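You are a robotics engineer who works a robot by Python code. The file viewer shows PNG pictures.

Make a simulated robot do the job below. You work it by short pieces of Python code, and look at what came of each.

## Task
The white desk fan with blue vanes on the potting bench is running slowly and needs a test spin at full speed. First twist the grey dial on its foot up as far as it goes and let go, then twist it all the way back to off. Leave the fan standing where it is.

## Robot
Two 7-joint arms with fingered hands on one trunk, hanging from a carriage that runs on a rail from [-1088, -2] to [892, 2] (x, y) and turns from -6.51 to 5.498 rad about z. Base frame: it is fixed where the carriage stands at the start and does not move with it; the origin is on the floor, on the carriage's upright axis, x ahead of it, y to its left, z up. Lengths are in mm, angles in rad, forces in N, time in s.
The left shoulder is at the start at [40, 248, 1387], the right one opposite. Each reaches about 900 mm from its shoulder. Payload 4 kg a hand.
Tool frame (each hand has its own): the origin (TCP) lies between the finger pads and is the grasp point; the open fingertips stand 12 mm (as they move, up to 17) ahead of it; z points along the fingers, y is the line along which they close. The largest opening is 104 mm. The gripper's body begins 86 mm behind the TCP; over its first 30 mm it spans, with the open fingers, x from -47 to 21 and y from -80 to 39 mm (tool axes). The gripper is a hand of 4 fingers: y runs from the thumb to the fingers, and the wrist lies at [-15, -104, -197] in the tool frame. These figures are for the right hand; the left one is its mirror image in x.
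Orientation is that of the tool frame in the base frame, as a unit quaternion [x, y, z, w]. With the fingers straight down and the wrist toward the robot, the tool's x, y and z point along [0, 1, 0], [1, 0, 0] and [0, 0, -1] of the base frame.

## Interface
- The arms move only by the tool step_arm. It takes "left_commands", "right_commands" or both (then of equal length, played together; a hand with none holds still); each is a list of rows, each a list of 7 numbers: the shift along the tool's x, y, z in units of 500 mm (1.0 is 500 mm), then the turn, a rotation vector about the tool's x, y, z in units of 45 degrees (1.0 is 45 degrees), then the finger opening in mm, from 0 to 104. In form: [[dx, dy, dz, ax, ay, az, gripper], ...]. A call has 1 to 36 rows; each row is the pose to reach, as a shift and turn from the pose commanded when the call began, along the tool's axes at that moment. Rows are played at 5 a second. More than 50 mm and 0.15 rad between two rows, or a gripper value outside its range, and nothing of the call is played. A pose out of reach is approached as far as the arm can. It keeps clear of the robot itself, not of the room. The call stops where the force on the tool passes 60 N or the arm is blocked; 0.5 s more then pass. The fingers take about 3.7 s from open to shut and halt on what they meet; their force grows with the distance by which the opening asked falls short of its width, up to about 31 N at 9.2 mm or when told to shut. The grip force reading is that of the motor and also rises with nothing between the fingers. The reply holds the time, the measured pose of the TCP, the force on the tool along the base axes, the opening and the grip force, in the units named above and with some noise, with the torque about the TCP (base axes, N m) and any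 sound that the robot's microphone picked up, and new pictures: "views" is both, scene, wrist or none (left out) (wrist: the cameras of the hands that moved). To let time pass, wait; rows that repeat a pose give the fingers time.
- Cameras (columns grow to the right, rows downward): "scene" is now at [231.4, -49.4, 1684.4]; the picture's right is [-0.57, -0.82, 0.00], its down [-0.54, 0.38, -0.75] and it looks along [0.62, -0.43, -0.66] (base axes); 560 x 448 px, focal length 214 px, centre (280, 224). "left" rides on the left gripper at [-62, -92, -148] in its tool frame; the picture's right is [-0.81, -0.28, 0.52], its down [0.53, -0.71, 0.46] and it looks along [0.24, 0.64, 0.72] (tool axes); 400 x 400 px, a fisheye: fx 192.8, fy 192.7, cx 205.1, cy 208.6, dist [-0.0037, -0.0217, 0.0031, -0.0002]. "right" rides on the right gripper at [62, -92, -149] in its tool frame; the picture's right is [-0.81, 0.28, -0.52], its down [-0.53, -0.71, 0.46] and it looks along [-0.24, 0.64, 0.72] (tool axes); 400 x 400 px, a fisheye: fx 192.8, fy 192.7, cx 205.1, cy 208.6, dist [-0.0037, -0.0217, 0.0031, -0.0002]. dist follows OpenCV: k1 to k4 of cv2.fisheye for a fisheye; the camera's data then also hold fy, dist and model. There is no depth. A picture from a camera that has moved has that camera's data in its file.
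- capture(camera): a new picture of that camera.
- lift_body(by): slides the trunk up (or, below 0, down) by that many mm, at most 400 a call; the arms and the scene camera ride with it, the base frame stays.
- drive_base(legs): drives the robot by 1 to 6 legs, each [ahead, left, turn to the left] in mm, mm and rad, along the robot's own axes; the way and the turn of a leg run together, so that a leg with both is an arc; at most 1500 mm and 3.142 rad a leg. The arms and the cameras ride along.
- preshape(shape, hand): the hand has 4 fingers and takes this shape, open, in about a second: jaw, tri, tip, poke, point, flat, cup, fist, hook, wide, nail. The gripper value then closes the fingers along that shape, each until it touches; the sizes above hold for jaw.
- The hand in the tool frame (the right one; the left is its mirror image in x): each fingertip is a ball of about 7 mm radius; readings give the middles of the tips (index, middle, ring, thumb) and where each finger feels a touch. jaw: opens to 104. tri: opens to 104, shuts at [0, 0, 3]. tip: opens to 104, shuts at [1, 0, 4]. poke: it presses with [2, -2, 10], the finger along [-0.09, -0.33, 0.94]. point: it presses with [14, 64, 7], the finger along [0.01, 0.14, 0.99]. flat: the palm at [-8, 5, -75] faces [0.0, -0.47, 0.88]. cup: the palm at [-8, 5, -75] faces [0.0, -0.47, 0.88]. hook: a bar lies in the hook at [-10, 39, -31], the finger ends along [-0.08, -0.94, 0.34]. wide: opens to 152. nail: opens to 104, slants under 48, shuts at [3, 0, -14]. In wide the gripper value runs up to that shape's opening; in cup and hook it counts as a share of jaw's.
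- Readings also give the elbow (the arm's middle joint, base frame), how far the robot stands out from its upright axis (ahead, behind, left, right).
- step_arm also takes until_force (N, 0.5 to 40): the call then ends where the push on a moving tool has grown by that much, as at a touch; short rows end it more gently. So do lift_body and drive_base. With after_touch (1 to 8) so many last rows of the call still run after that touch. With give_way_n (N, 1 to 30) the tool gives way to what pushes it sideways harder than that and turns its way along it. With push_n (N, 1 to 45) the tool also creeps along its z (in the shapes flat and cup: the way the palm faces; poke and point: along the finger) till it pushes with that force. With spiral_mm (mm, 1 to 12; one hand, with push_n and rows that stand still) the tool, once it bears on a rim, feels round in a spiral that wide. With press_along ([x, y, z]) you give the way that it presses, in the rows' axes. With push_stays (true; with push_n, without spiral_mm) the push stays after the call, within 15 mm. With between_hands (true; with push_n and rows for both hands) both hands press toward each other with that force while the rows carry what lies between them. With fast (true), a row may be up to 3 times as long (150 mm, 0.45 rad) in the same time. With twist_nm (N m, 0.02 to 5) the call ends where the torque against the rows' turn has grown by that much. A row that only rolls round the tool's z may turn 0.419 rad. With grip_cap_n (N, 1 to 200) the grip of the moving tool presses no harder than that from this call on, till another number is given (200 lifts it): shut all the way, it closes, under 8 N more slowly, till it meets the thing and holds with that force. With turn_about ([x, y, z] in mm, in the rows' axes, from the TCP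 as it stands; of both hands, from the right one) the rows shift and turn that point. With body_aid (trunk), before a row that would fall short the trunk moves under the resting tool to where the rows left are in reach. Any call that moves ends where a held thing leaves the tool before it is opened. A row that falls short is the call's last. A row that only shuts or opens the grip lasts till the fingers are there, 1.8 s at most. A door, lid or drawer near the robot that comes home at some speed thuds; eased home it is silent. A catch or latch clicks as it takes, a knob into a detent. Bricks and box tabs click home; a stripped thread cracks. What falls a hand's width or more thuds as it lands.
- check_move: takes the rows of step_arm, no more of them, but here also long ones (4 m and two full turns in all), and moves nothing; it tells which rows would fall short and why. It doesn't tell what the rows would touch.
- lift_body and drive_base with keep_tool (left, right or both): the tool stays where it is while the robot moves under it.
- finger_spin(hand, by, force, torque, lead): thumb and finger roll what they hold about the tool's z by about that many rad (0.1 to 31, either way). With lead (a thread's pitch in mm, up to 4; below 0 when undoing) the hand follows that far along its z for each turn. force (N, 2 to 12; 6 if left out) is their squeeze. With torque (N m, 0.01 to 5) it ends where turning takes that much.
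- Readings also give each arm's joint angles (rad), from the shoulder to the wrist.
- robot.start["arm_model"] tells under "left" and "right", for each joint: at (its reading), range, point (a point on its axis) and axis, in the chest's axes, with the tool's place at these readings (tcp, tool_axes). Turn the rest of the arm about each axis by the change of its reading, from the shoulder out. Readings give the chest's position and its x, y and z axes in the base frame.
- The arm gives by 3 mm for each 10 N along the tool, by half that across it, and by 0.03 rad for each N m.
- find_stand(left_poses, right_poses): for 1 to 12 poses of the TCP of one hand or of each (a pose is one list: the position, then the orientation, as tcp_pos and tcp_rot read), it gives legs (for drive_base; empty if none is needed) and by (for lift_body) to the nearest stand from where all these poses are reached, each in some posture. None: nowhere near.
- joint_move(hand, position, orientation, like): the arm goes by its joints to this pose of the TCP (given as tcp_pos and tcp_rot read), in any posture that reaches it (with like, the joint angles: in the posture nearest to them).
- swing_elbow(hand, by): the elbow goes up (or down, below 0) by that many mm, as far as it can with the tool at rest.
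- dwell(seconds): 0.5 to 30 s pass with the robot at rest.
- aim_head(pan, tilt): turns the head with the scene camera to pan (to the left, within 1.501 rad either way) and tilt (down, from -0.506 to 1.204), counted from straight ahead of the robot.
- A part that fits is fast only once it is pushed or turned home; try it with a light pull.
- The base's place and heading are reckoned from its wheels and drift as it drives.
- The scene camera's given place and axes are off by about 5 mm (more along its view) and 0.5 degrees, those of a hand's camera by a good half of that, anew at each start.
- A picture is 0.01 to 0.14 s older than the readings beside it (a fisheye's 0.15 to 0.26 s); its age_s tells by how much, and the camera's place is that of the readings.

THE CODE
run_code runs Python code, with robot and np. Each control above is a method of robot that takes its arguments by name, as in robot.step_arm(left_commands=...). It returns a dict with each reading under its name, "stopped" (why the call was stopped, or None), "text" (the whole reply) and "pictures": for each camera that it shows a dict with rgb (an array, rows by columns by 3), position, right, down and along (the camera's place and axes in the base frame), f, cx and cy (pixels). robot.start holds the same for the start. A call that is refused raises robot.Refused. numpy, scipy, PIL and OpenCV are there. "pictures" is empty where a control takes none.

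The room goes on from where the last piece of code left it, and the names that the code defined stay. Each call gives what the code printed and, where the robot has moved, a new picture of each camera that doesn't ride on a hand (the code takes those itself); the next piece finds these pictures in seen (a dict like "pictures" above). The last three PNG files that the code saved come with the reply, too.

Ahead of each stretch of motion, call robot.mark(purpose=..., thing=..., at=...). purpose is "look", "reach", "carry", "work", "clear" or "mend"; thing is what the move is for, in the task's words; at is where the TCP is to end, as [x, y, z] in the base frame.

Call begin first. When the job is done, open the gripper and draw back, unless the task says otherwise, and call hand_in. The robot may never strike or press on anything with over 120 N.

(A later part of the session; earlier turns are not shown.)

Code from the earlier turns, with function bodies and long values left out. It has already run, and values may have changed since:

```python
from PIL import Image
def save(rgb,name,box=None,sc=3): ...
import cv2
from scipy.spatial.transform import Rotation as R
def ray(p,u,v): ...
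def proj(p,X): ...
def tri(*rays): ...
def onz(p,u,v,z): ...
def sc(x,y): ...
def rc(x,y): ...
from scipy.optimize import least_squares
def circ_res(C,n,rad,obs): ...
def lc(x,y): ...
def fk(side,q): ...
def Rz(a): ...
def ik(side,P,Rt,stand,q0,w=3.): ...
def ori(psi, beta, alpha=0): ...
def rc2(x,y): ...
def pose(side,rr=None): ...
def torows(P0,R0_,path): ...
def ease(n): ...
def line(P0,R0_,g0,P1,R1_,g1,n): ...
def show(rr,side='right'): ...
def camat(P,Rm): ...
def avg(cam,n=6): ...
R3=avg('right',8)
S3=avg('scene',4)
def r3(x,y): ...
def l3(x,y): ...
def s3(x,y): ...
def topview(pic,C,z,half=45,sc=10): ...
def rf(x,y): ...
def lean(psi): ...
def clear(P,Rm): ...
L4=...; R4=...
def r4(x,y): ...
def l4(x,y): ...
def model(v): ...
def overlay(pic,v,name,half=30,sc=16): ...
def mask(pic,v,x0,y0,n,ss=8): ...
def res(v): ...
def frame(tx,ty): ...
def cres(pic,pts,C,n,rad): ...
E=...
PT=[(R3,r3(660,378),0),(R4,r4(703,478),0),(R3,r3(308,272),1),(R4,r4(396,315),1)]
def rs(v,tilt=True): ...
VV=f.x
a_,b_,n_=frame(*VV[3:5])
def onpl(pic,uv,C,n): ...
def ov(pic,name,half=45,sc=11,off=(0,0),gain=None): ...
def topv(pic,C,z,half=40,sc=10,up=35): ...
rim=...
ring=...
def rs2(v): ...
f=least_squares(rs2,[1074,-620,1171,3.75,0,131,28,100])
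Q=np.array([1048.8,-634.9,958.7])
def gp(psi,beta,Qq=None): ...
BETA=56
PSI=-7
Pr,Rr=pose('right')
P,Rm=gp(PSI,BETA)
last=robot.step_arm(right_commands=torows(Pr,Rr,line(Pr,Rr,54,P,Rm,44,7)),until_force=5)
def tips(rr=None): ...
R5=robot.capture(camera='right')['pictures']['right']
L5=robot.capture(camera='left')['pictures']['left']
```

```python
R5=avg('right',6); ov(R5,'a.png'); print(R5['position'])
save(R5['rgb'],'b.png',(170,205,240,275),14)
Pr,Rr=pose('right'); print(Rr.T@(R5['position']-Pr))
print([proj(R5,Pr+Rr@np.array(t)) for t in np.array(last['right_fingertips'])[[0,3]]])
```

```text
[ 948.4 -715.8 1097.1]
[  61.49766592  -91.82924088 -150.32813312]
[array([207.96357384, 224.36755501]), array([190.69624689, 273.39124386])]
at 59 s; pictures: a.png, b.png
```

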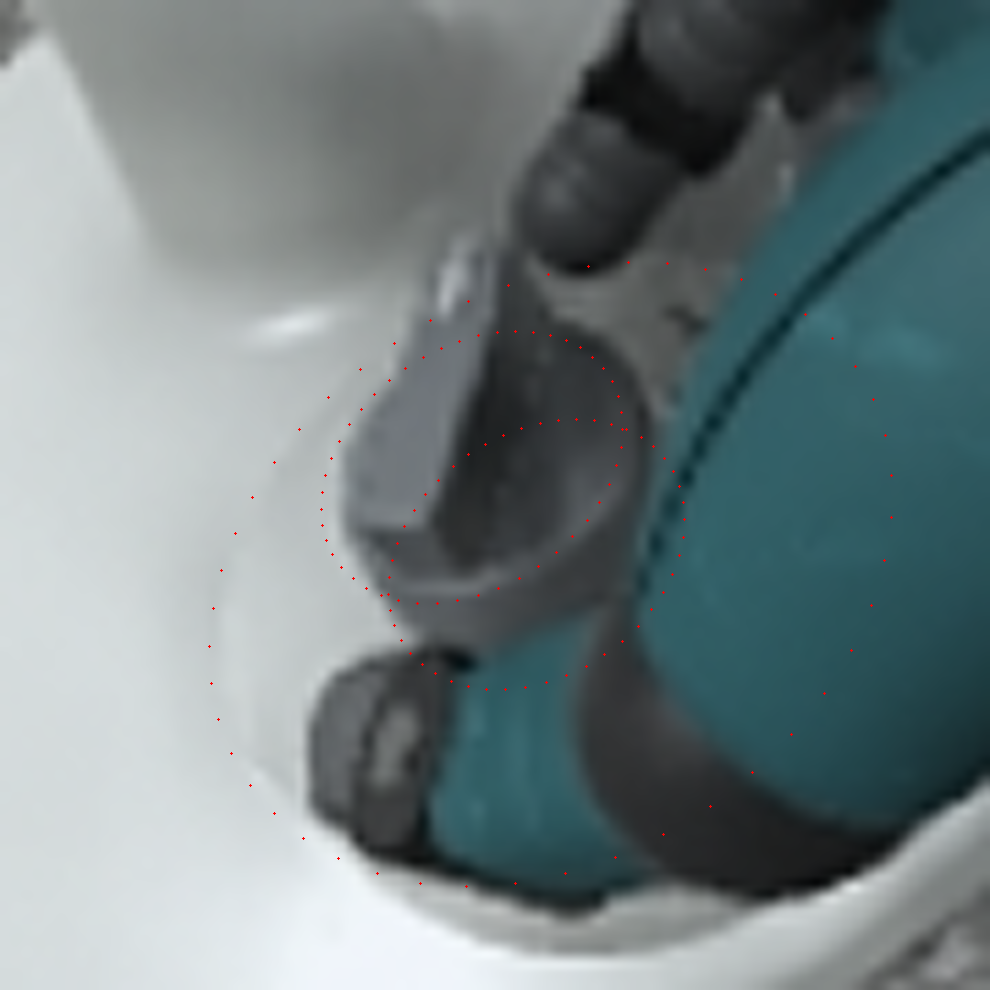

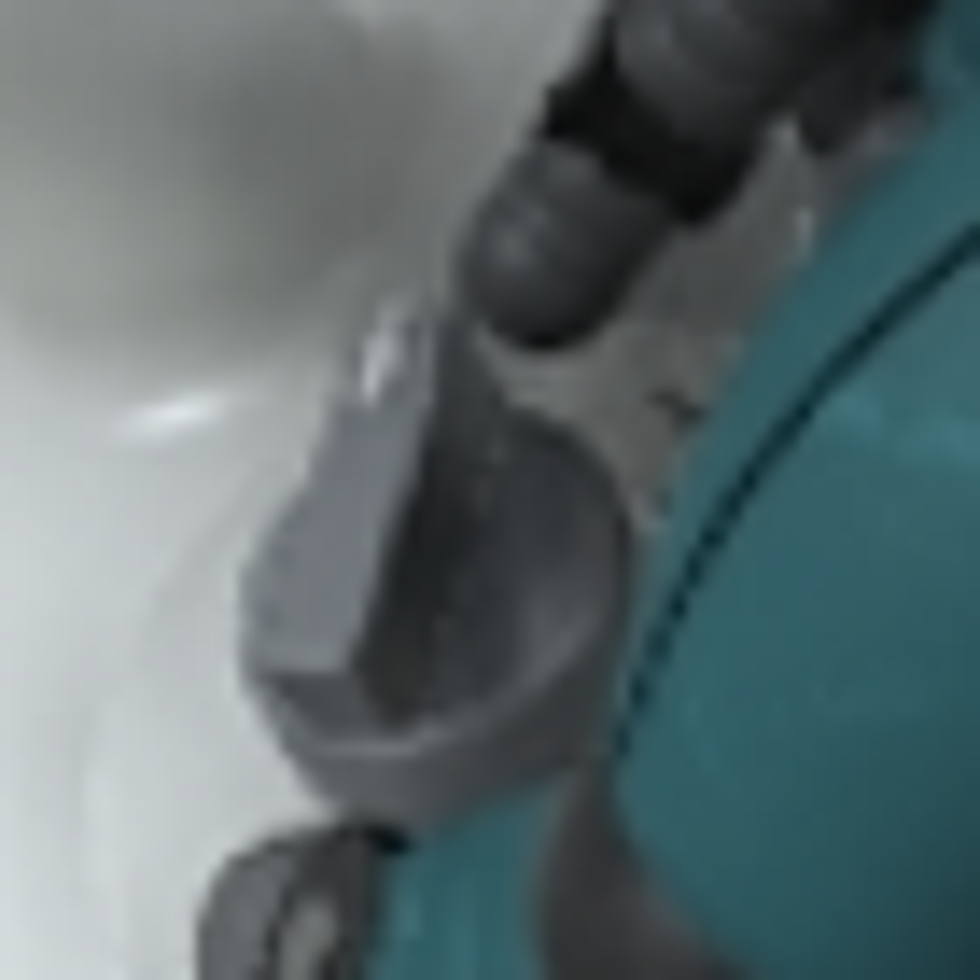

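```python
def r5(x,y): return (170+x/14-.5,205+y/14-.5)
top5=[r5(*q) for q in [(243,600),(265,540),(262,705),(310,745),(390,750),(470,720),(550,660),(600,590),(615,520),(585,450),(520,408)]]
E['top'].append((R5,top5))
f=least_squares(rs,VV,args=(True,)); print(np.round(f.x,2).tolist(),np.sqrt(np.mean(f.fun**2)))
for z in(958,960,962,964):
    g=least_squares(lambda v:cres(R5,top5,np.array([v[0],v[1],z]),np.array([0,0,1.]),v[2]),[1050,-635,14.5])
    g4=least_squares(lambda v:cres(R4,E['top'][0][1],np.array([v[0],v[1],z]),np.array([0,0,1.]),v[2]),[1050,-635,14.5])
    g3=least_squares(lambda v:cres(R3,E['top'][1][1],np.array([v[0],v[1],z]),np.array([0,0,1.]),v[2]),[1050,-635,14.5])
    print(z,g.x.round(1),g4.x.round(1),g3.x.round(1))
print('index seen',r5(540,268))
print(tri(ray(R5,*r5(683,410)),ray(R4,*r4(597,330))))
```

```text
[1049.94, -634.75, 947.32, 0.02, -0.0, 14.95, 14.45, 14.52, 34.5, 3.06, -25.38, 5.54, -1.67, 30.45] 0.4736634358318014
958 [1053.8 -633.2   14.7] [1052.2 -632.    14.8] [1055.5 -633.4   15. ]
960 [1052.3 -634.4   14.5] [1050.8 -633.3   14.6] [1053.  -633.9   14.9]
962 [1050.8 -635.6   14.3] [1049.4 -634.5   14.4] [1050.6 -634.3   14.7]
964 [1049.3 -636.8   14.1] [1048.  -635.7   14.2] [1048.1 -634.8   14.6]
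index seen (208.07142857142856, 223.64285714285714)
(array([1056.4, -656.5,  969.8]), [0.5, 0.5])
at 59 s; pictures: none, as the robot has not moved
```

```python
Pr,Rr=pose('right'); P=Pr+[0,0,-2.5]
robot.mark(purpose='reach',thing='grey dial on the foot of the fan',at=list(P))
last=robot.step_arm(right_commands=torows(Pr,Rr,[(Pr+[0,0,-1.5],Rr,39),(P,Rr,34),(P,Rr,0),(P,Rr,0),(P,Rr,0)]),grip_cap_n=12); show(last); tips()
R6=avg('right',2); save(R6['rgb'],'a.png',(150,195,250,305),9)
L5=robot.capture(camera='left')['pictures']['left']; save(L5['rgb'],'b.png',(320,55,390,125),12)
```

```text
clock: 60.8
right_tcp_pos: [1050.9, -639.5, 958.5]
right_tcp_rot: [0.663, 0.585, 0.35, -0.309]
right_ft_force: [-1.3, -2.0, -0.2]
right_mean force: [-1.52, -0.98, 0.58]
right_wrist_torque: [0.0, 0.0, -0.03]
right_gripper_width: 27.8
right_gripper_force: 12.4
right_shape: tip
right_fingertips: [[1.6, 17.9, 2.3], [-9.4, -4.5, -57.5], [-24.6, -6.1, -64.9], [-0.4, -20.9, 2.1]]
right_touch: [[0.8, 14.7, 4.2], -, -, [1.4, -15.7, 4.4]]
right_joint angles: [0.077, 0.834, 0.648, 0.567, 1.665, -1.621, -0.749]
right_elbow: [786.9, -499.1, 1182.7]
right joints allow a turn about the tool's z of: [2.269, 0.0]
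trunk travel left (down, up): [-589.0, 174.0]
robot x, y, heading: [708.0, 1.4, 0.003]
stands out: [413.0, 94.0, 416.0, 852.0]
chest position: [706.1, 1.3, 1386.0]
chest axes: [[1.0, 0.0, -0.0002], [0.0, 1.0, -0.0002], [0.0002, 0.0002, 1.0]]
head pan, tilt: [-1.148, 0.848]
tips [[1069.0, -638.9, 958.5], [1030.3, -635.4, 957.0]] mid [1049.7, -637.2, 957.8] psi -7.1
at 63 s; pictures: scene, a.png, b.png
```

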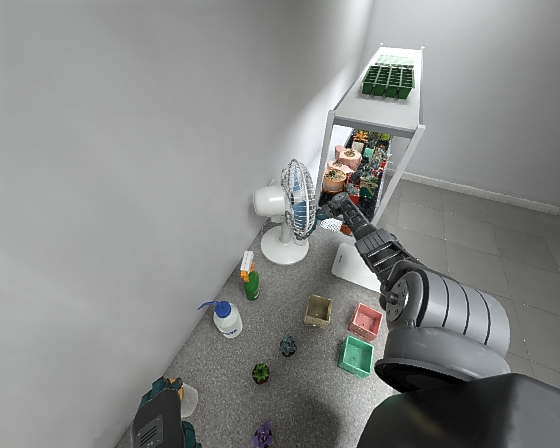

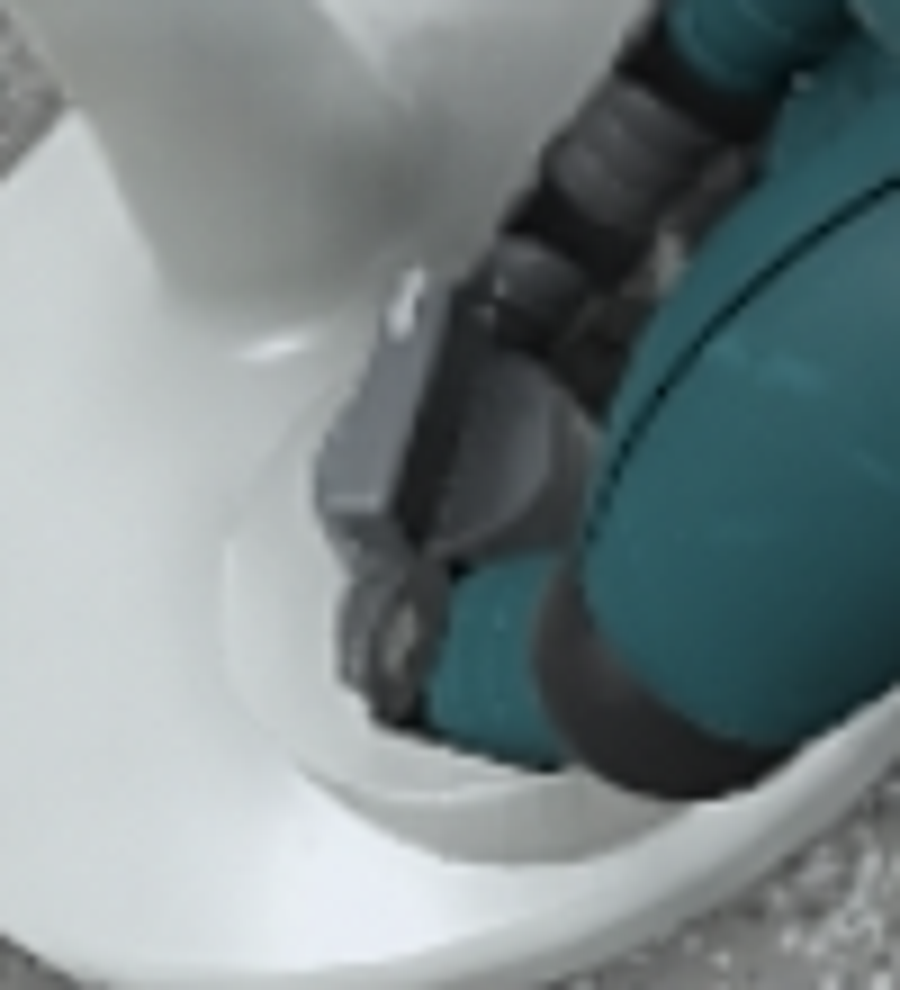

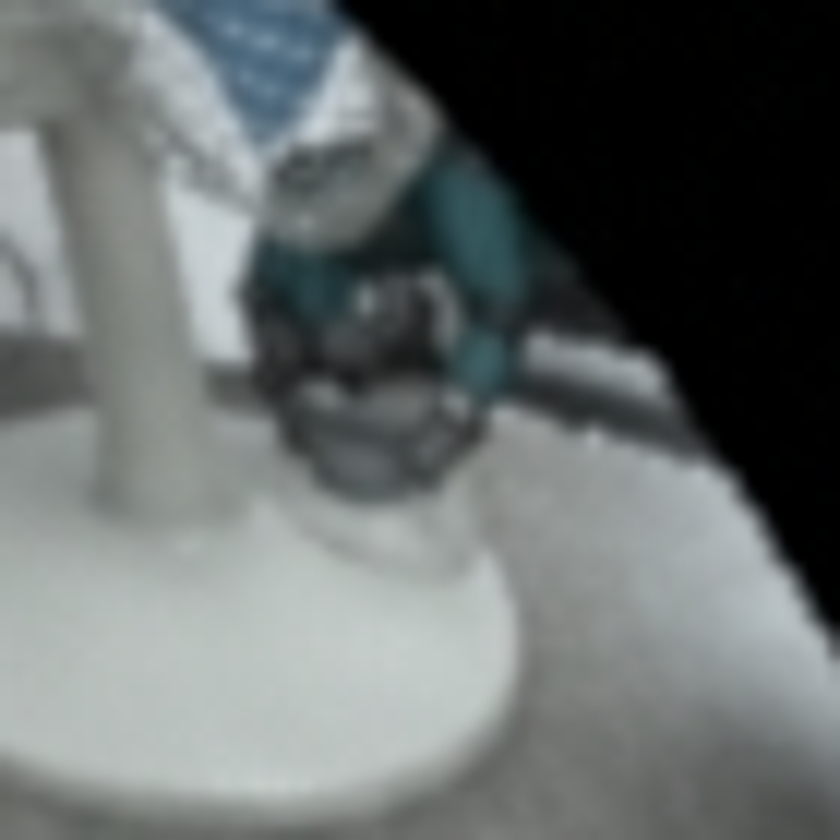

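```python
PIV=np.array([1050.4,-635.3,957.])
def arc(angs,g=0):
    Pr,Rr=pose('right')
    return [(PIV+Rz(np.radians(a))@(Pr-PIV),Rz(np.radians(a))@Rr,g) for a in angs]
Pr,Rr=pose('right')
angs=-np.r_[2,np.arange(5,54,4),np.arange(55.5,79,2.5)]
path=arc(angs); rows=torows(Pr,Rr,path); print(len(rows),clear(*path[-1][:2]))
t=robot.check_move(right_commands=rows)['text'];print(t)
if 'short' not in t:
    robot.mark(purpose='work',thing='grey dial: twist up as far as it goes',at=list(path[-1][0]))
    last=robot.step_arm(right_commands=rows,twist_nm=0.2); show(last); tips()
    R7=avg('right',3); save(R7['rgb'],'a.png',(150,195,250,305),9); save(R7['all'][0],'b.png',None,2)
```

```text
24 {'knuckle': 80, 'back': 79, 'back2': 88, 'side': 63, 'cam': 24, 'wrist': 66}
every row is in reach
right fingertips at the last pose, as now bent (base frame): [[1052.0, -654.0, 957.0], [992.0, -639.0, 985.0], [978.0, -639.0, 975.0], [1047.0, -615.0, 957.0]]
clock: 70.4
right_tcp_pos: [1045.8, -636.5, 959.6]
right_tcp_rot: [0.883, 0.037, 0.468, -0.022]
right_ft_force: [-3.9, 2.0, 2.7]
right_wrist_torque: [-0.02, -0.04, 0.0]
right_gripper_width: 25.9
right_gripper_force: 11.6
right_shape: tip
right_fingertips: [[1.2, 17.9, 4.1], [-8.5, -2.5, -58.7], [-25.6, -4.0, -66.0], [1.0, -21.6, 3.1]]
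right_touch: [[0.6, 14.3, 3.6], -, -, [1.3, -16.3, 4.4]]
right_joint angles: [-0.361, -0.002, 0.925, 1.829, 0.693, -0.545, 0.728]
right_elbow: [647.2, -269.7, 1075.8]
right joints allow a turn about the tool's z of: [1.92, -0.349]
trunk travel left (down, up): [-589.0, 174.0]
robot x, y, heading: [708.0, 1.4, 0.003]
stands out: [413.0, 133.0, 416.0, 688.0]
chest position: [705.9, 1.5, 1385.5]
chest axes: [[1.0, 0.0001, -0.0005], [-0.0001, 1.0, 0.0001], [0.0005, -0.0001, 1.0]]
head pan, tilt: [-1.148, 0.848]
heard: click, click
tips [[1051.4, -654.0, 958.2], [1047.1, -614.7, 958.8]] mid [1049.2, -634.3, 958.5] psi -85.1
at 72 s; pictures: scene, a.png, b.png
```

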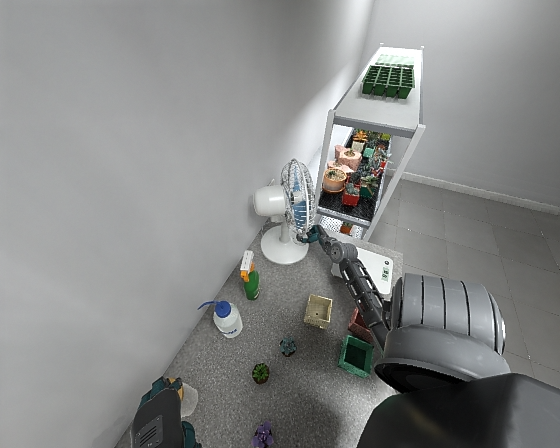

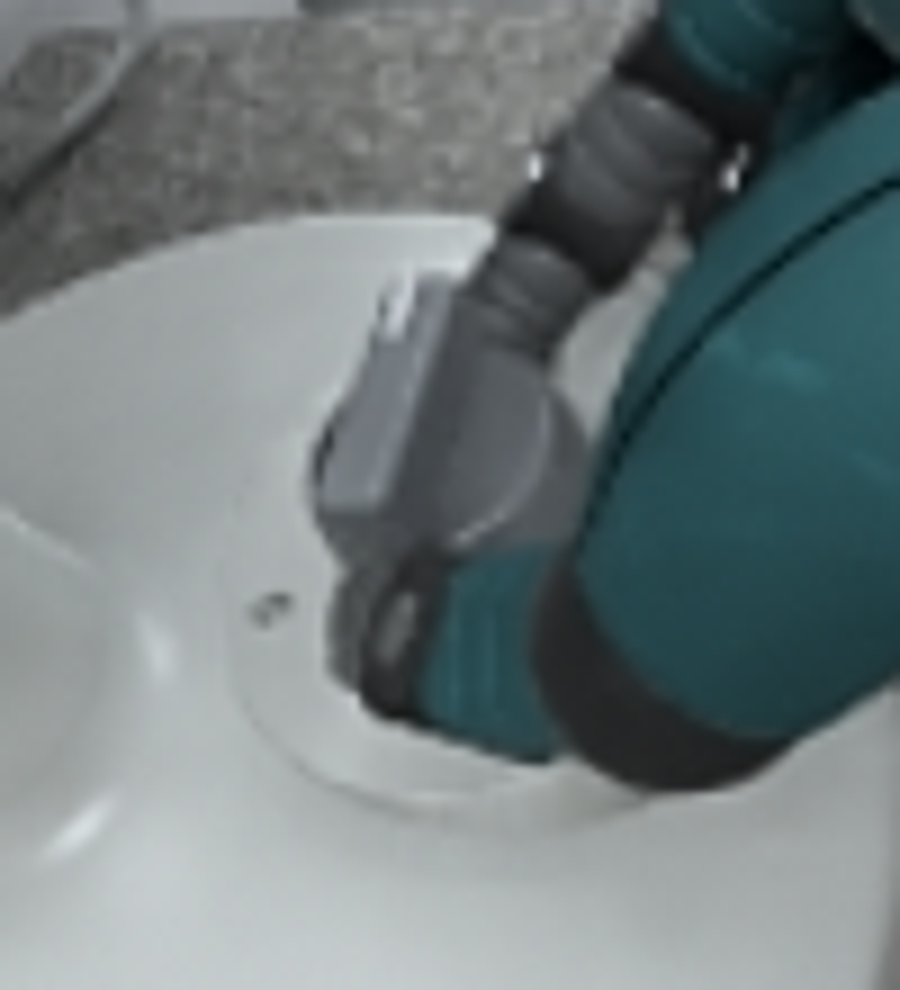

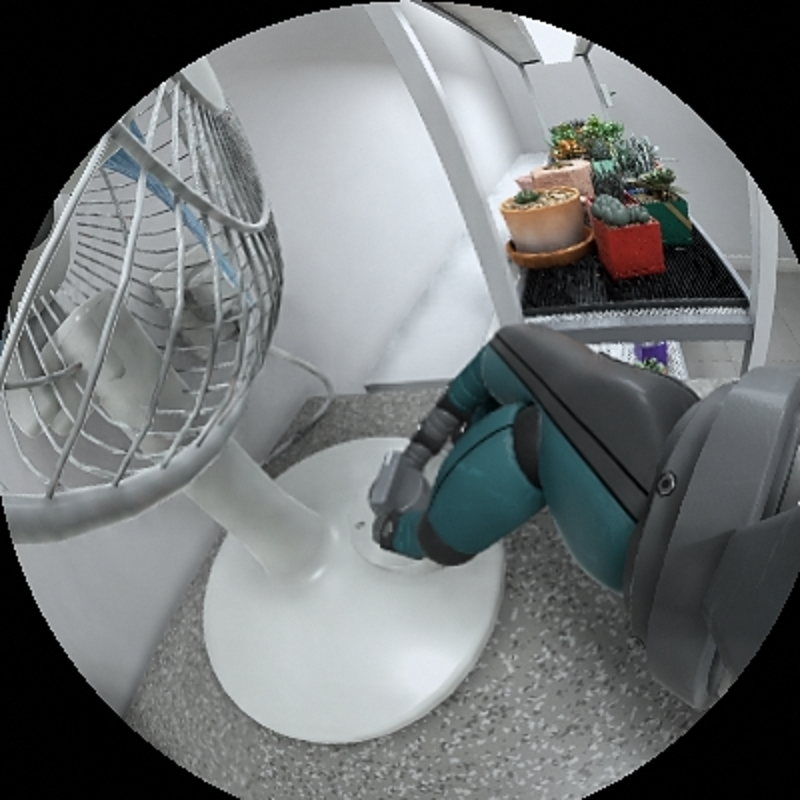

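```python
def r6(x,y): return (150+x/9-.5,195+y/9-.5)
def az(a): return round(float(np.degrees(np.arctan2(a[1],a[0]))),1)
m0=onz(R7,*r6(272,610),947.4); print('mark0',m0,az(m0-PIV),np.linalg.norm((m0-PIV)[:2]))
for pic,nm,ne,pt in((R6,'before',(355,505),(408,295)),(R7,'now',(352,505),(400,300))):
    for z in(970,974,977):
        a=onz(pic,*r6(*ne),z);b=onz(pic,*r6(*pt),z); print(nm,z,(a-PIV)[:2].round(1),(b-PIV)[:2].round(1),az(b-a))
Image.fromarray(np.hstack([np.clip(topv(R6,PIV,962,half=35,sc=9,up=0)*1.6,0,255).astype(np.uint8),np.clip(topv(R7,PIV,962,half=35,sc=9,up=-90)*1.5,0,255).astype(np.uint8)])).save('a.png')
S7=avg('scene',2); save(S7['rgb'],'b.png',(255,170,395,300),7)
L7=avg('left',2); save(L7['rgb'],'c.png',(290,40,400,190),7)
print(clear(*pose('right')))
for be in(56,60,63):
    print(be,[(ps,clear(*gp(ps,be,PIV))['cam']) for ps in(-90,-95,-100)])
```

```text
mark0 [1073.4 -619.1  947.4] 35.2 28.132543432828783
before 970 [-12.3   3.5] [15.6  3.5] 0.0
before 974 [-15.1   0.8] [11.8  0.9] 0.2
before 977 [-17.3  -1.2] [ 9.  -1.2] 0.0
now 970 [ 0.5 13.4] [  6.7 -12.9] -76.7
now 974 [-2.8 15.7] [ 3.3 -9.8] -76.5
now 977 [-5.2 17.3] [ 0.7 -7.5] -76.6
{'knuckle': 80, 'back': 79, 'back2': 89, 'side': 63, 'cam': 24, 'wrist': 67}
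56 [(-90, 17), (-95, 10), (-100, 4)]
60 [(-90, 28), (-95, 22), (-100, 16)]
63 [(-90, 37), (-95, 30), (-100, 24)]
at 76 s; pictures: a.png, b.png, c.png
```

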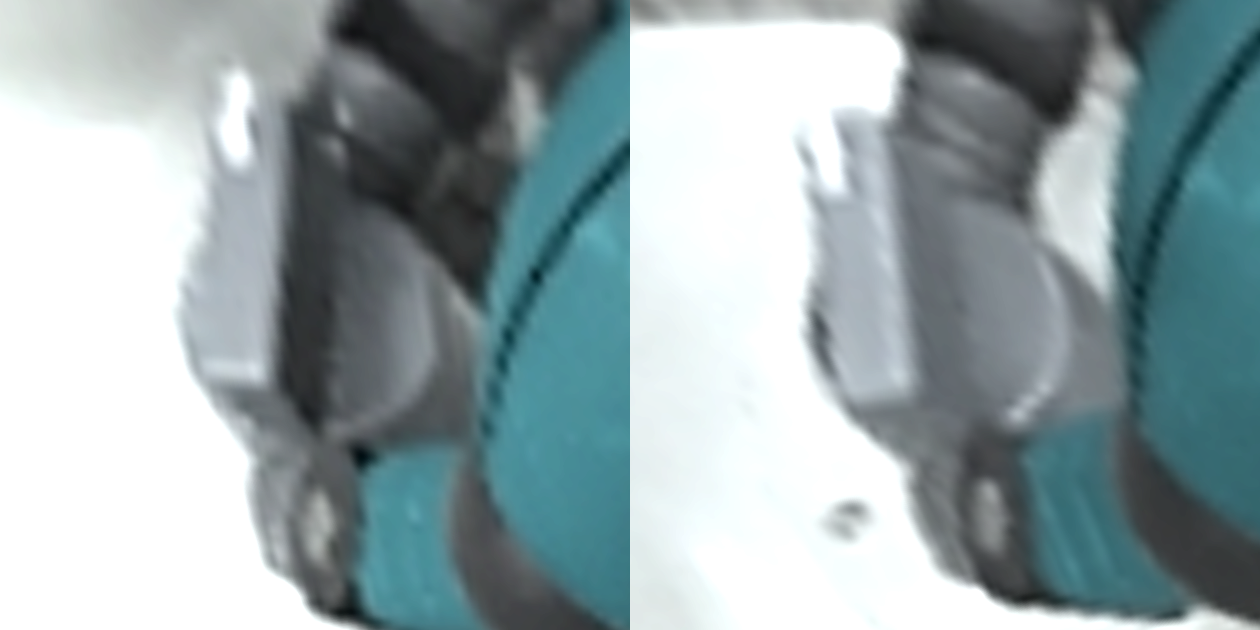

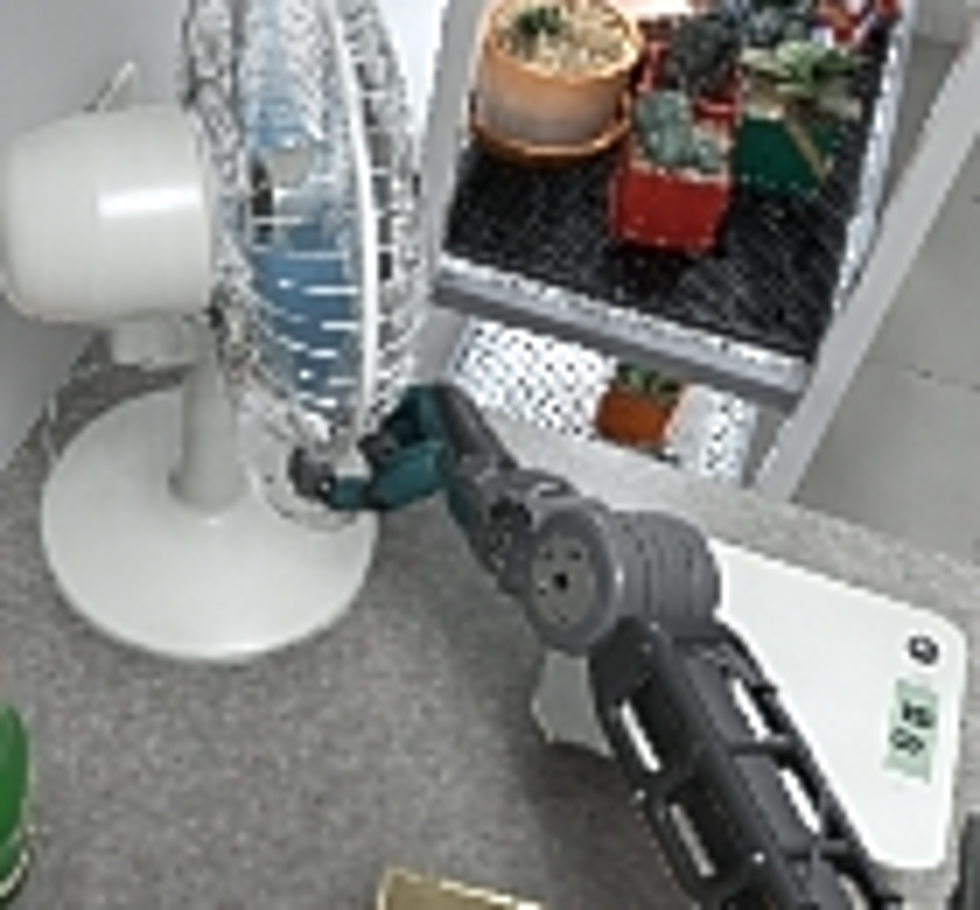

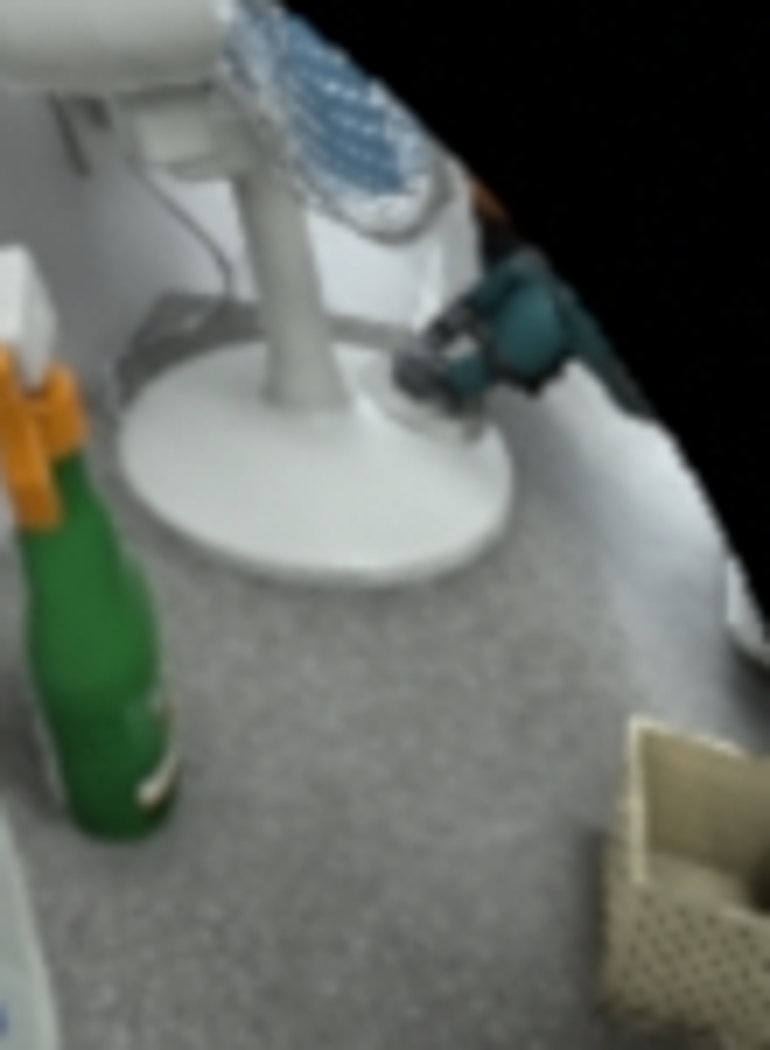

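```python
Pr,Rr=pose('right'); PIV=Pr+Rr@[1,-1,4]; print(PIV)
path=[]
for i in range(1,10):
    s=min(1,i/6); Rm=Rz(np.radians(-1.9*i))@R.from_rotvec(Rr[:,1]*np.radians(4.5*s)).as_matrix()@Rr
    path.append((PIV+s*np.array([-.6,.3,.3])-Rm@[1,-1,4],Rm,0))
print([clear(a,b)['cam'] for a,b,_ in path],np.degrees(np.arccos(-path[-1][1][2,2])))
rows=torows(Pr,Rr,path)
t=robot.check_move(right_commands=rows)['text'];print(t)
if 'short' not in t and min(clear(a,b)['cam'] for a,b,_ in path)>10:
    robot.mark(purpose='work',thing='grey dial: twist up as far as it goes',at=list(path[-1][0]))
    last=robot.step_arm(right_commands=rows,twist_nm=0.2); show(last); tips()
    R8=avg('right',3); save(R8['rgb'],'a.png',(150,195,250,305),9); save(R8['all'][0],'b.png',None,2)
```

```text
[1049.57115153 -635.16520949  958.18693579]
[24, 23, 23, 23, 22, 22, 20, 18, 16] 60.35887907056238
every row is in reach
right fingertips at the last pose, as now bent (base frame): [[1046.0, -653.0, 958.0], [991.0, -622.0, 980.0], [978.0, -617.0, 970.0], [1053.0, -615.0, 958.0]]
clock: 81.3
right_tcp_pos: [1046.3, -632.6, 957.7]
right_tcp_rot: [0.86, -0.091, 0.5, 0.048]
right_ft_force: [0.9, 1.7, 0.2]
right_wrist_torque: [0.0, 0.04, 0.14]
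right_gripper_width: 28.4
right_gripper_force: 11.7
right_shape: tip
right_fingertips: [[1.2, 18.4, 3.5], [-8.5, -2.5, -58.7], [-25.6, -4.0, -66.0], [-1.4, -20.1, 1.5]]
right_touch: [[1.5, 15.1, 3.8], -, -, [-1.6, -14.7, 2.9]]
right_joint angles: [-0.222, -0.201, 0.951, 1.881, 0.166, -0.435, 1.14]
right_elbow: [690.7, -205.4, 1065.0]
right joints allow a turn about the tool's z of: [0.0, -5.411]
trunk travel left (down, up): [-589.0, 174.0]
robot x, y, heading: [708.0, 1.4, 0.003]
stands out: [413.0, 94.0, 416.0, 677.0]
chest position: [706.3, 1.5, 1386.1]
chest axes: [[1.0, 0.0001, 0.0], [-0.0001, 1.0, 0.0], [0.0, 0.0, 1.0]]
head pan, tilt: [-1.148, 0.848]
tips [[1046.1, -651.3, 956.9], [1051.0, -613.0, 955.9]] mid [1048.6, -632.2, 956.4] psi -101.8
at 83 s; pictures: scene, a.png, b.png
```

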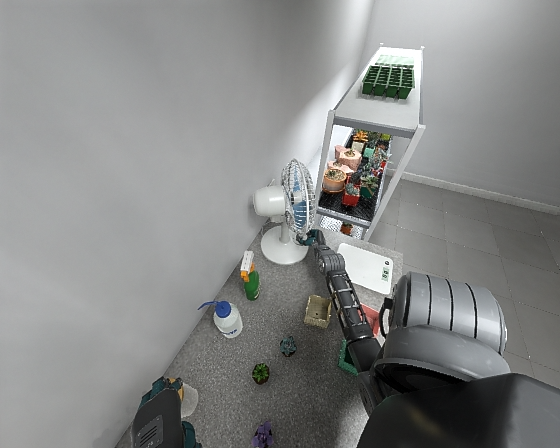

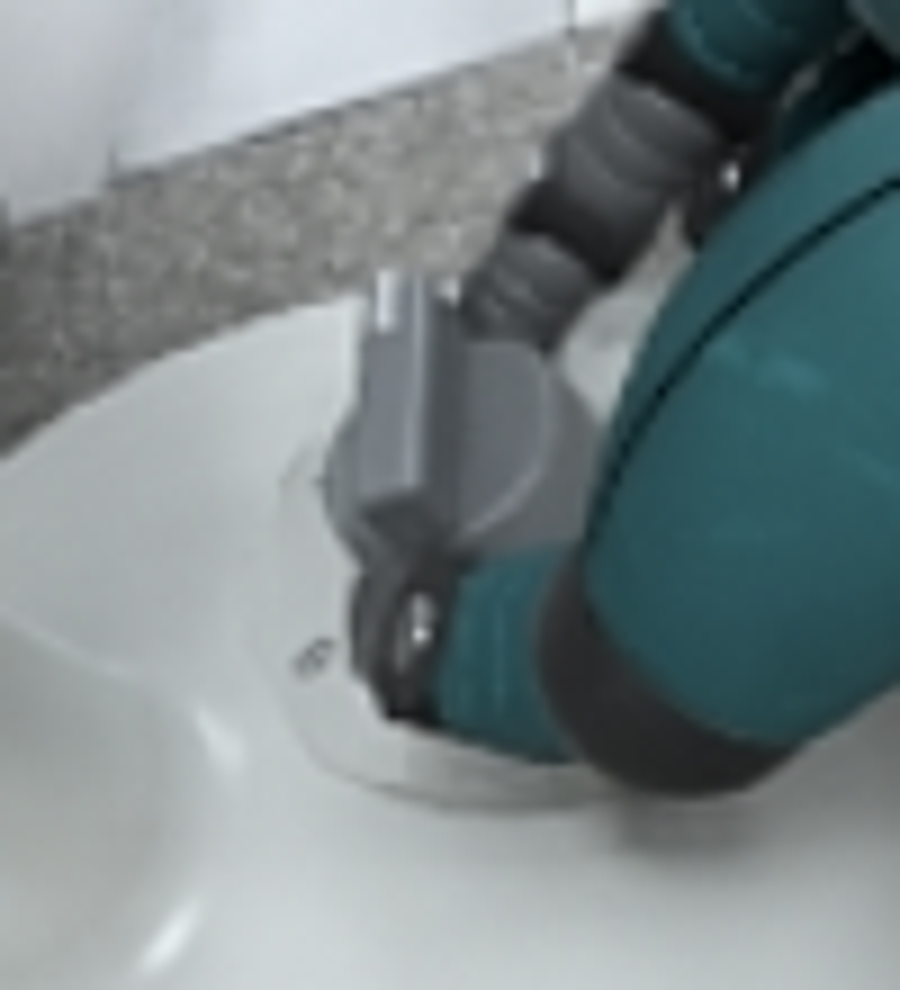

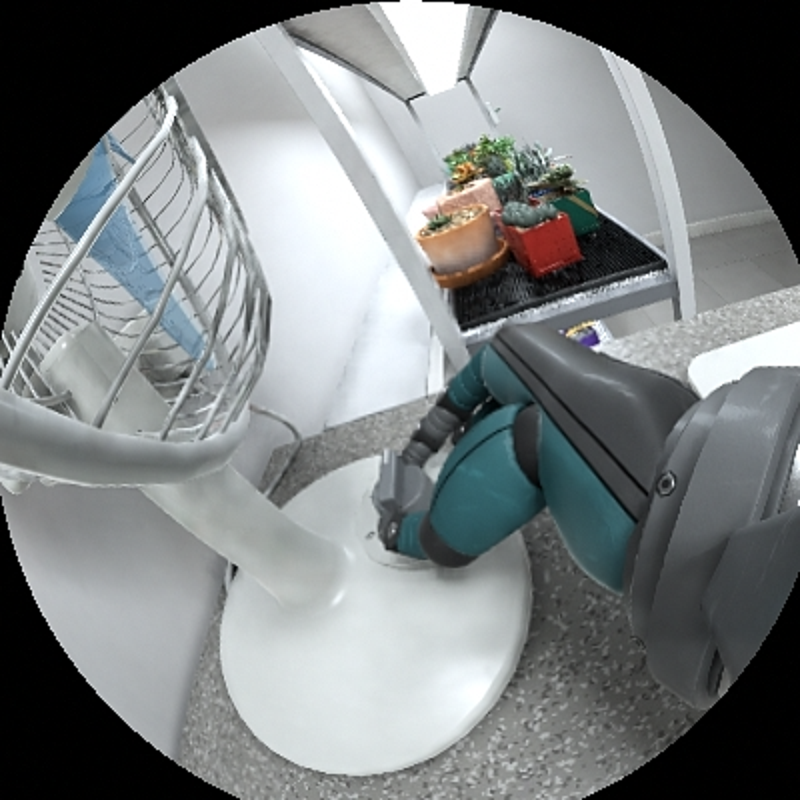

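```python
C0=np.array([1050.2,-634.8,947.4])
for nm,pic,uv in(('0 R8',R8,r6(313,657)),('speck R8',R8,r6(320,483)),('m R5',R5,r5(683,410)),('m R4',R4,r4(597,330)),('last R4',R4,r4(703,478)),('last R3',R3,r3(660,378))):
    m=onz(pic,*uv,947.4)-C0; print(nm,az(m),np.linalg.norm(m).round(1))
a=onz(R8,*r6(392,492),974);b=onz(R8,*r6(398,290),974); print(a-C0,b-C0,az(b-a))
a=onz(R8,*r6(458,500),962);b=onz(R8,*r6(464,350),962); print('base edge',a-C0,b-C0,az(b-a))
def en(x): return np.clip((x.astype(float)-60)*1.7,0,255).astype(np.uint8)
ims=[en(topv(pc,C0,947.4,half=40,sc=6,up=35)) for pc in(R3,R4,R5,R7,R8,S3)]
Image.fromarray(np.vstack([np.hstack(ims[:3]),np.hstack(ims[3:])])).save('a.png')
```

```text
0 R8 32.5 26.2
speck R8 -23.8 28.3
m R5 -25.7 27.4
m R4 -22.8 26.4
last R4 -85.1 25.6
last R3 -80.1 25.6
[-3.6 14.8 26.6] [ -0.1 -12.7  26.6] -82.7
base edge [-3.6  7.6 14.6] [ -1.7 -13.3  14.6] -84.8
at 83 s; pictures: a.png
```

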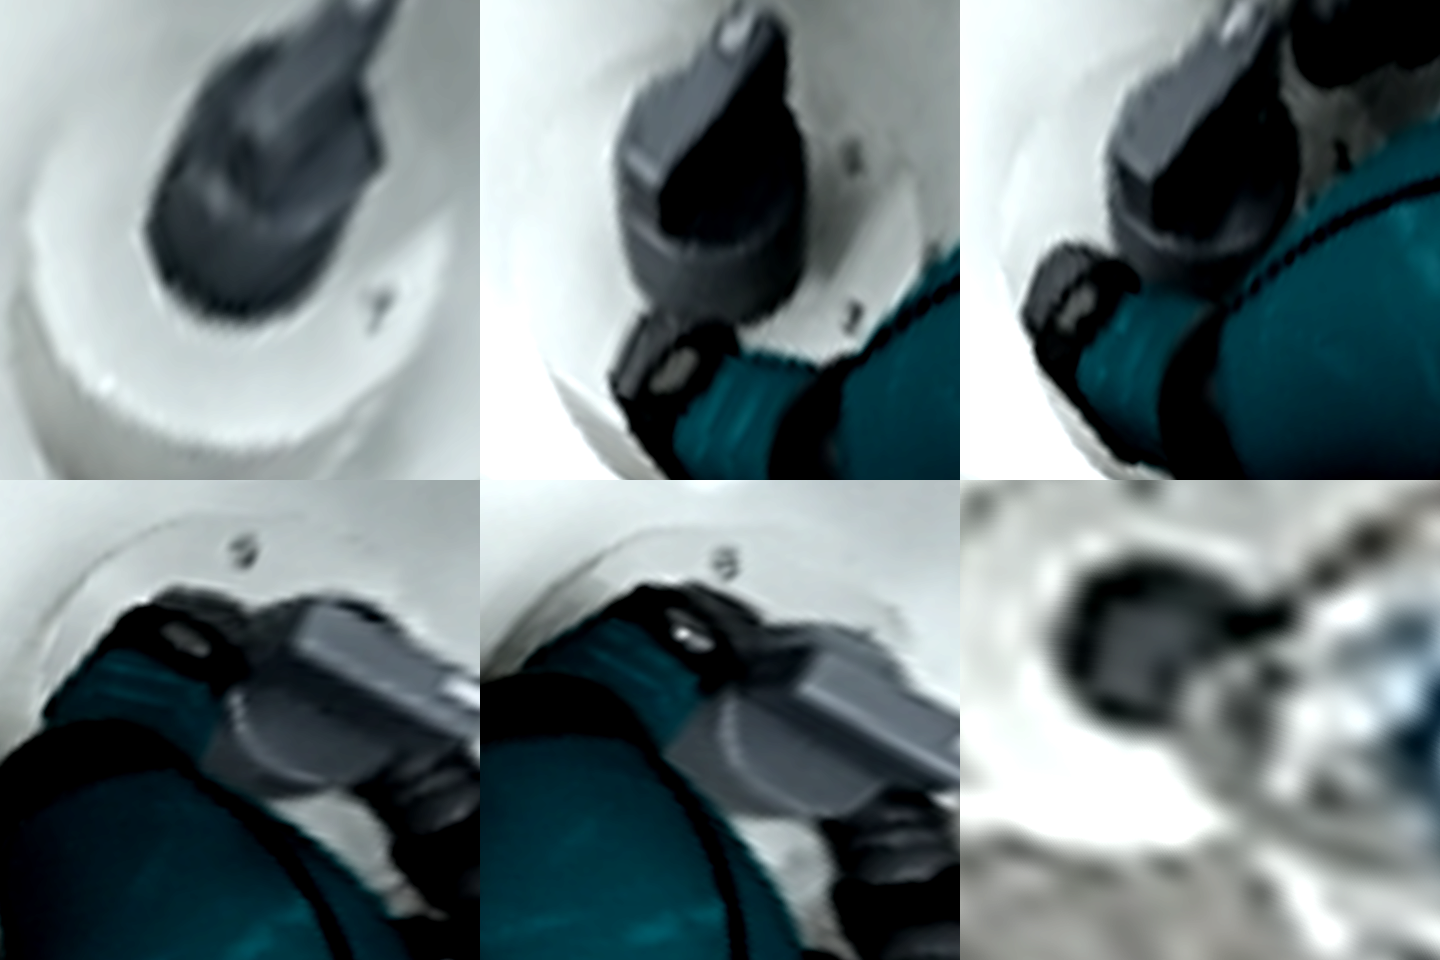

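```python
Pr,Rr=pose('right'); PIV=Pr+Rr@[0,0,3.4]; print(PIV)
path=[]
for a in(0.3,1,2,3,4,5):
    Rm=Rz(np.radians(-a))@R.from_rotvec(Rr[:,1]*np.radians(.3*a)).as_matrix()@Rr
    path.append((PIV-Rm@[0,0,3.4],Rm,0))
print([clear(a,b)['cam'] for a,b,_ in path])
rows=torows(Pr,Rr,path)
t=robot.check_move(right_commands=rows)['text'];print(t)
if 'short' not in t and min(clear(a,b)['cam'] for a,b,_ in path)>10:
    robot.mark(purpose='work',thing='grey dial: twist up as far as it goes',at=list(path[-1][0]))
    last=robot.step_arm(right_commands=rows,twist_nm=0.15,grip_cap_n=20); show(last); tips()
    R9=avg('right',3); save(R9['rgb'],'a.png',(150,195,250,305),9); save(R9['all'][0],'b.png',None,2)
```

```text
[1049.19376225 -633.18999485  956.01534986]
[16, 16, 16, 16, 16, 16]
every row is in reach
right fingertips at the last pose, as now bent (base frame): [[1043.0, -654.0, 958.0], [992.0, -616.0, 979.0], [980.0, -610.0, 968.0], [1053.0, -616.0, 958.0]]
clock: 87.2
right_tcp_pos: [1044.5, -632.7, 958.9]
right_tcp_rot: [0.85, -0.125, 0.507, 0.074]
right_ft_force: [-3.1, 2.5, 2.7]
right_wrist_torque: [-0.05, -0.01, 0.18]
right_gripper_width: 25.4
right_gripper_force: 19.8
right_shape: tip
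right_fingertips: [[0.8, 17.5, 2.7], [-9.3, -2.5, -58.2], [-24.4, -3.9, -65.1], [-0.3, -19.6, 2.3]]
right_touch: [[0.2, 13.7, 4.2], -, -, [0.5, -14.8, 3.0]]
right_joint angles: [-0.195, -0.241, 0.942, 1.885, -0.072, -0.396, 1.356]
right_elbow: [700.7, -192.8, 1067.8]
right joints allow a turn about the tool's z of: [0.0, -5.411]
trunk travel left (down, up): [-589.0, 174.0]
robot x, y, heading: [708.0, 1.4, 0.003]
stands out: [413.0, 94.0, 416.0, 674.0]
chest position: [706.1, 1.7, 1386.4]
chest axes: [[1.0, 0.0001, -0.0003], [-0.0001, 1.0, 0.0003], [0.0003, -0.0003, 1.0]]
head pan, tilt: [-1.148, 0.848]
tips [[1042.1, -650.3, 958.3], [1051.9, -614.5, 957.6]] mid [1047.0, -632.4, 957.9] psi -106.7
at 89 s; pictures: scene, a.png, b.png
```

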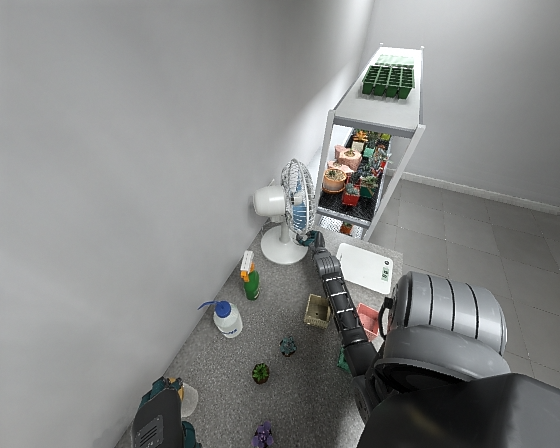

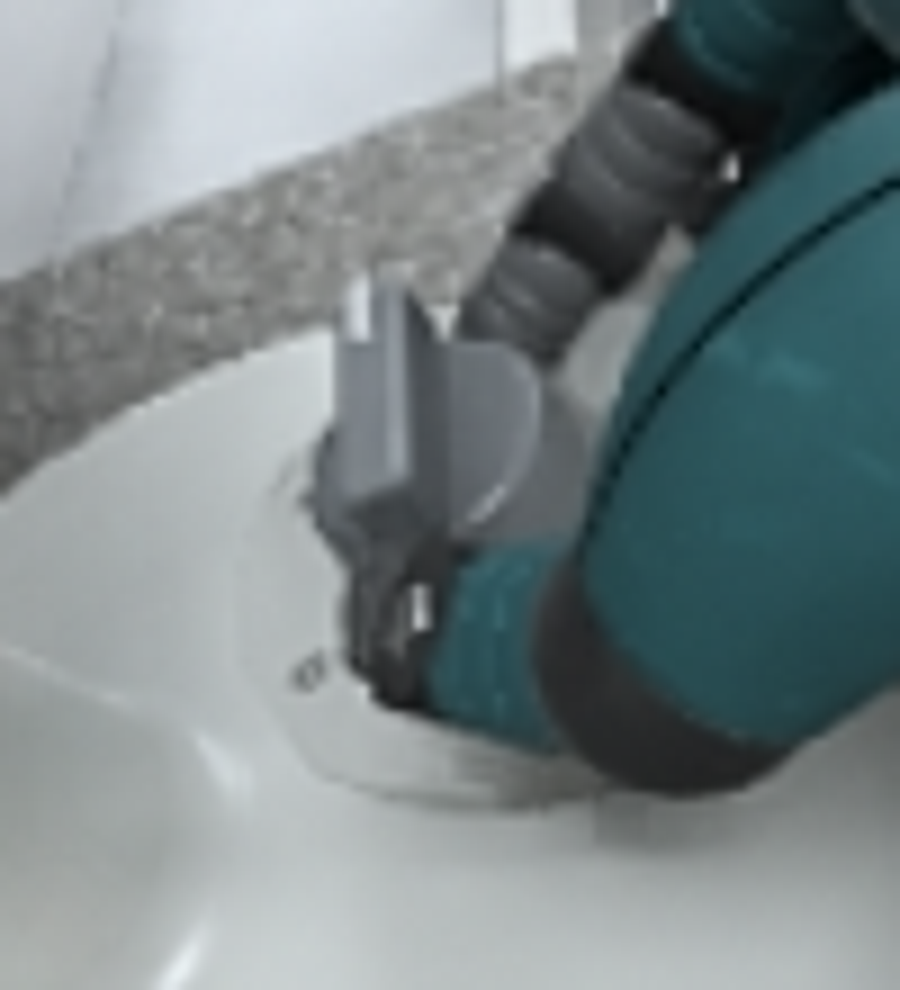

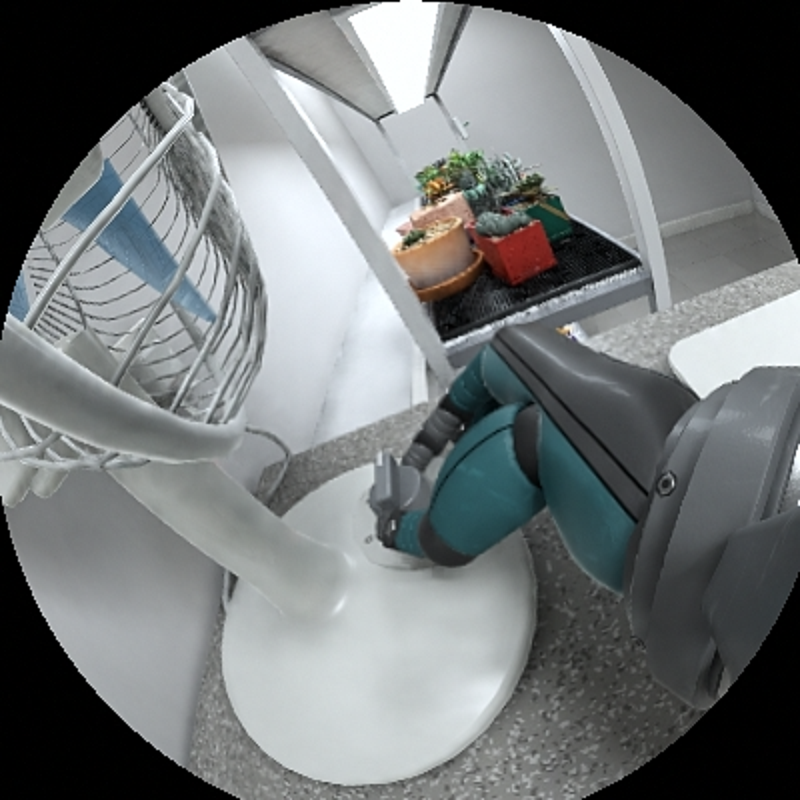

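```python
a=onz(R9,*r6(378,492),974);b=onz(R9,*r6(370,285),974); print('ridge',az(b-a))
Pr,Rr=pose('right')
robot.mark(purpose='clear',thing='grey dial: let go at full speed',at=list(Pr))
last=robot.step_arm(right_commands=[[0,0,0,0,0,0,48]]); show(last); tips()
last=robot.dwell(seconds=3); show(last); tips()
R10=avg('right',4); save(R10['rgb'],'a.png',(170,205,240,275),14)
L10=avg('left',2); save(L10['rgb'],'b.png',(300,50,380,130),12)
```

```text
ridge -83.5
clock: 91.1
right_tcp_pos: [1044.6, -632.7, 959.0]
right_tcp_rot: [0.85, -0.127, 0.506, 0.073]
right_ft_force: [0.0, -0.7, 0.5]
right_mean force: [-0.41, 0.41, 0.46]
right_wrist_torque: [0.02, -0.01, 0.0]
right_gripper_width: 48.5
right_gripper_force: 0.1
right_shape: tip
right_fingertips: [[0.5, 30.8, 3.8], [-8.6, -4.1, -47.7], [-24.6, -7.0, -54.9], [0.7, -32.0, 3.0]]
right_joint angles: [-0.195, -0.243, 0.942, 1.885, -0.072, -0.398, 1.356]
right_elbow: [700.4, -193.5, 1068.6]
right joints allow a turn about the tool's z of: [0.0, -5.411]
trunk travel left (down, up): [-589.0, 174.0]
robot x, y, heading: [708.0, 1.4, 0.003]
stands out: [413.0, 94.0, 416.0, 681.0]
chest position: [706.3, 1.5, 1386.3]
chest axes: [[1.0, 0.0, 0.0], [0.0, 1.0, 0.0], [0.0, 0.0, 1.0]]
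head pan, tilt: [-1.148, 0.848]
tips [[1039.1, -663.2, 957.5], [1056.7, -602.9, 958.3]] mid [1047.9, -633.1, 957.9] psi -106.8
clock: 94.5
right_tcp_pos: [1044.5, -632.7, 959.0]
right_tcp_rot: [0.849, -0.126, 0.507, 0.073]
right_ft_force: [-1.1, 0.3, 0.9]
right_mean force: [-0.08, 0.02, 0.1]
right_wrist_torque: [0.01, 0.03, 0.02]
right_gripper_width: 48.5
right_gripper_force: 0.0
right_shape: tip
right_fingertips: [[0.5, 30.8, 3.8], [-8.9, -3.7, -47.9], [-24.6, -7.0, -54.9], [0.7, -32.0, 3.0]]
right_joint angles: [-0.195, -0.243, 0.942, 1.885, -0.072, -0.398, 1.356]
right_elbow: [700.4, -193.5, 1068.6]
trunk travel left (down, up): [-589.0, 174.0]
robot x, y, heading: [708.0, 1.4, 0.003]
stands out: [413.0, 94.0, 416.0, 681.0]
chest position: [706.3, 1.5, 1386.3]
chest axes: [[1.0, 0.0, 0.0], [0.0, 1.0, 0.0], [0.0, 0.0, 1.0]]
head pan, tilt: [-1.148, 0.848]
tips [[1039.1, -663.2, 957.5], [1056.6, -602.9, 958.3]] mid [1047.8, -633.1, 957.9] psi -106.8
at 98 s; pictures: scene, a.png, b.png
```

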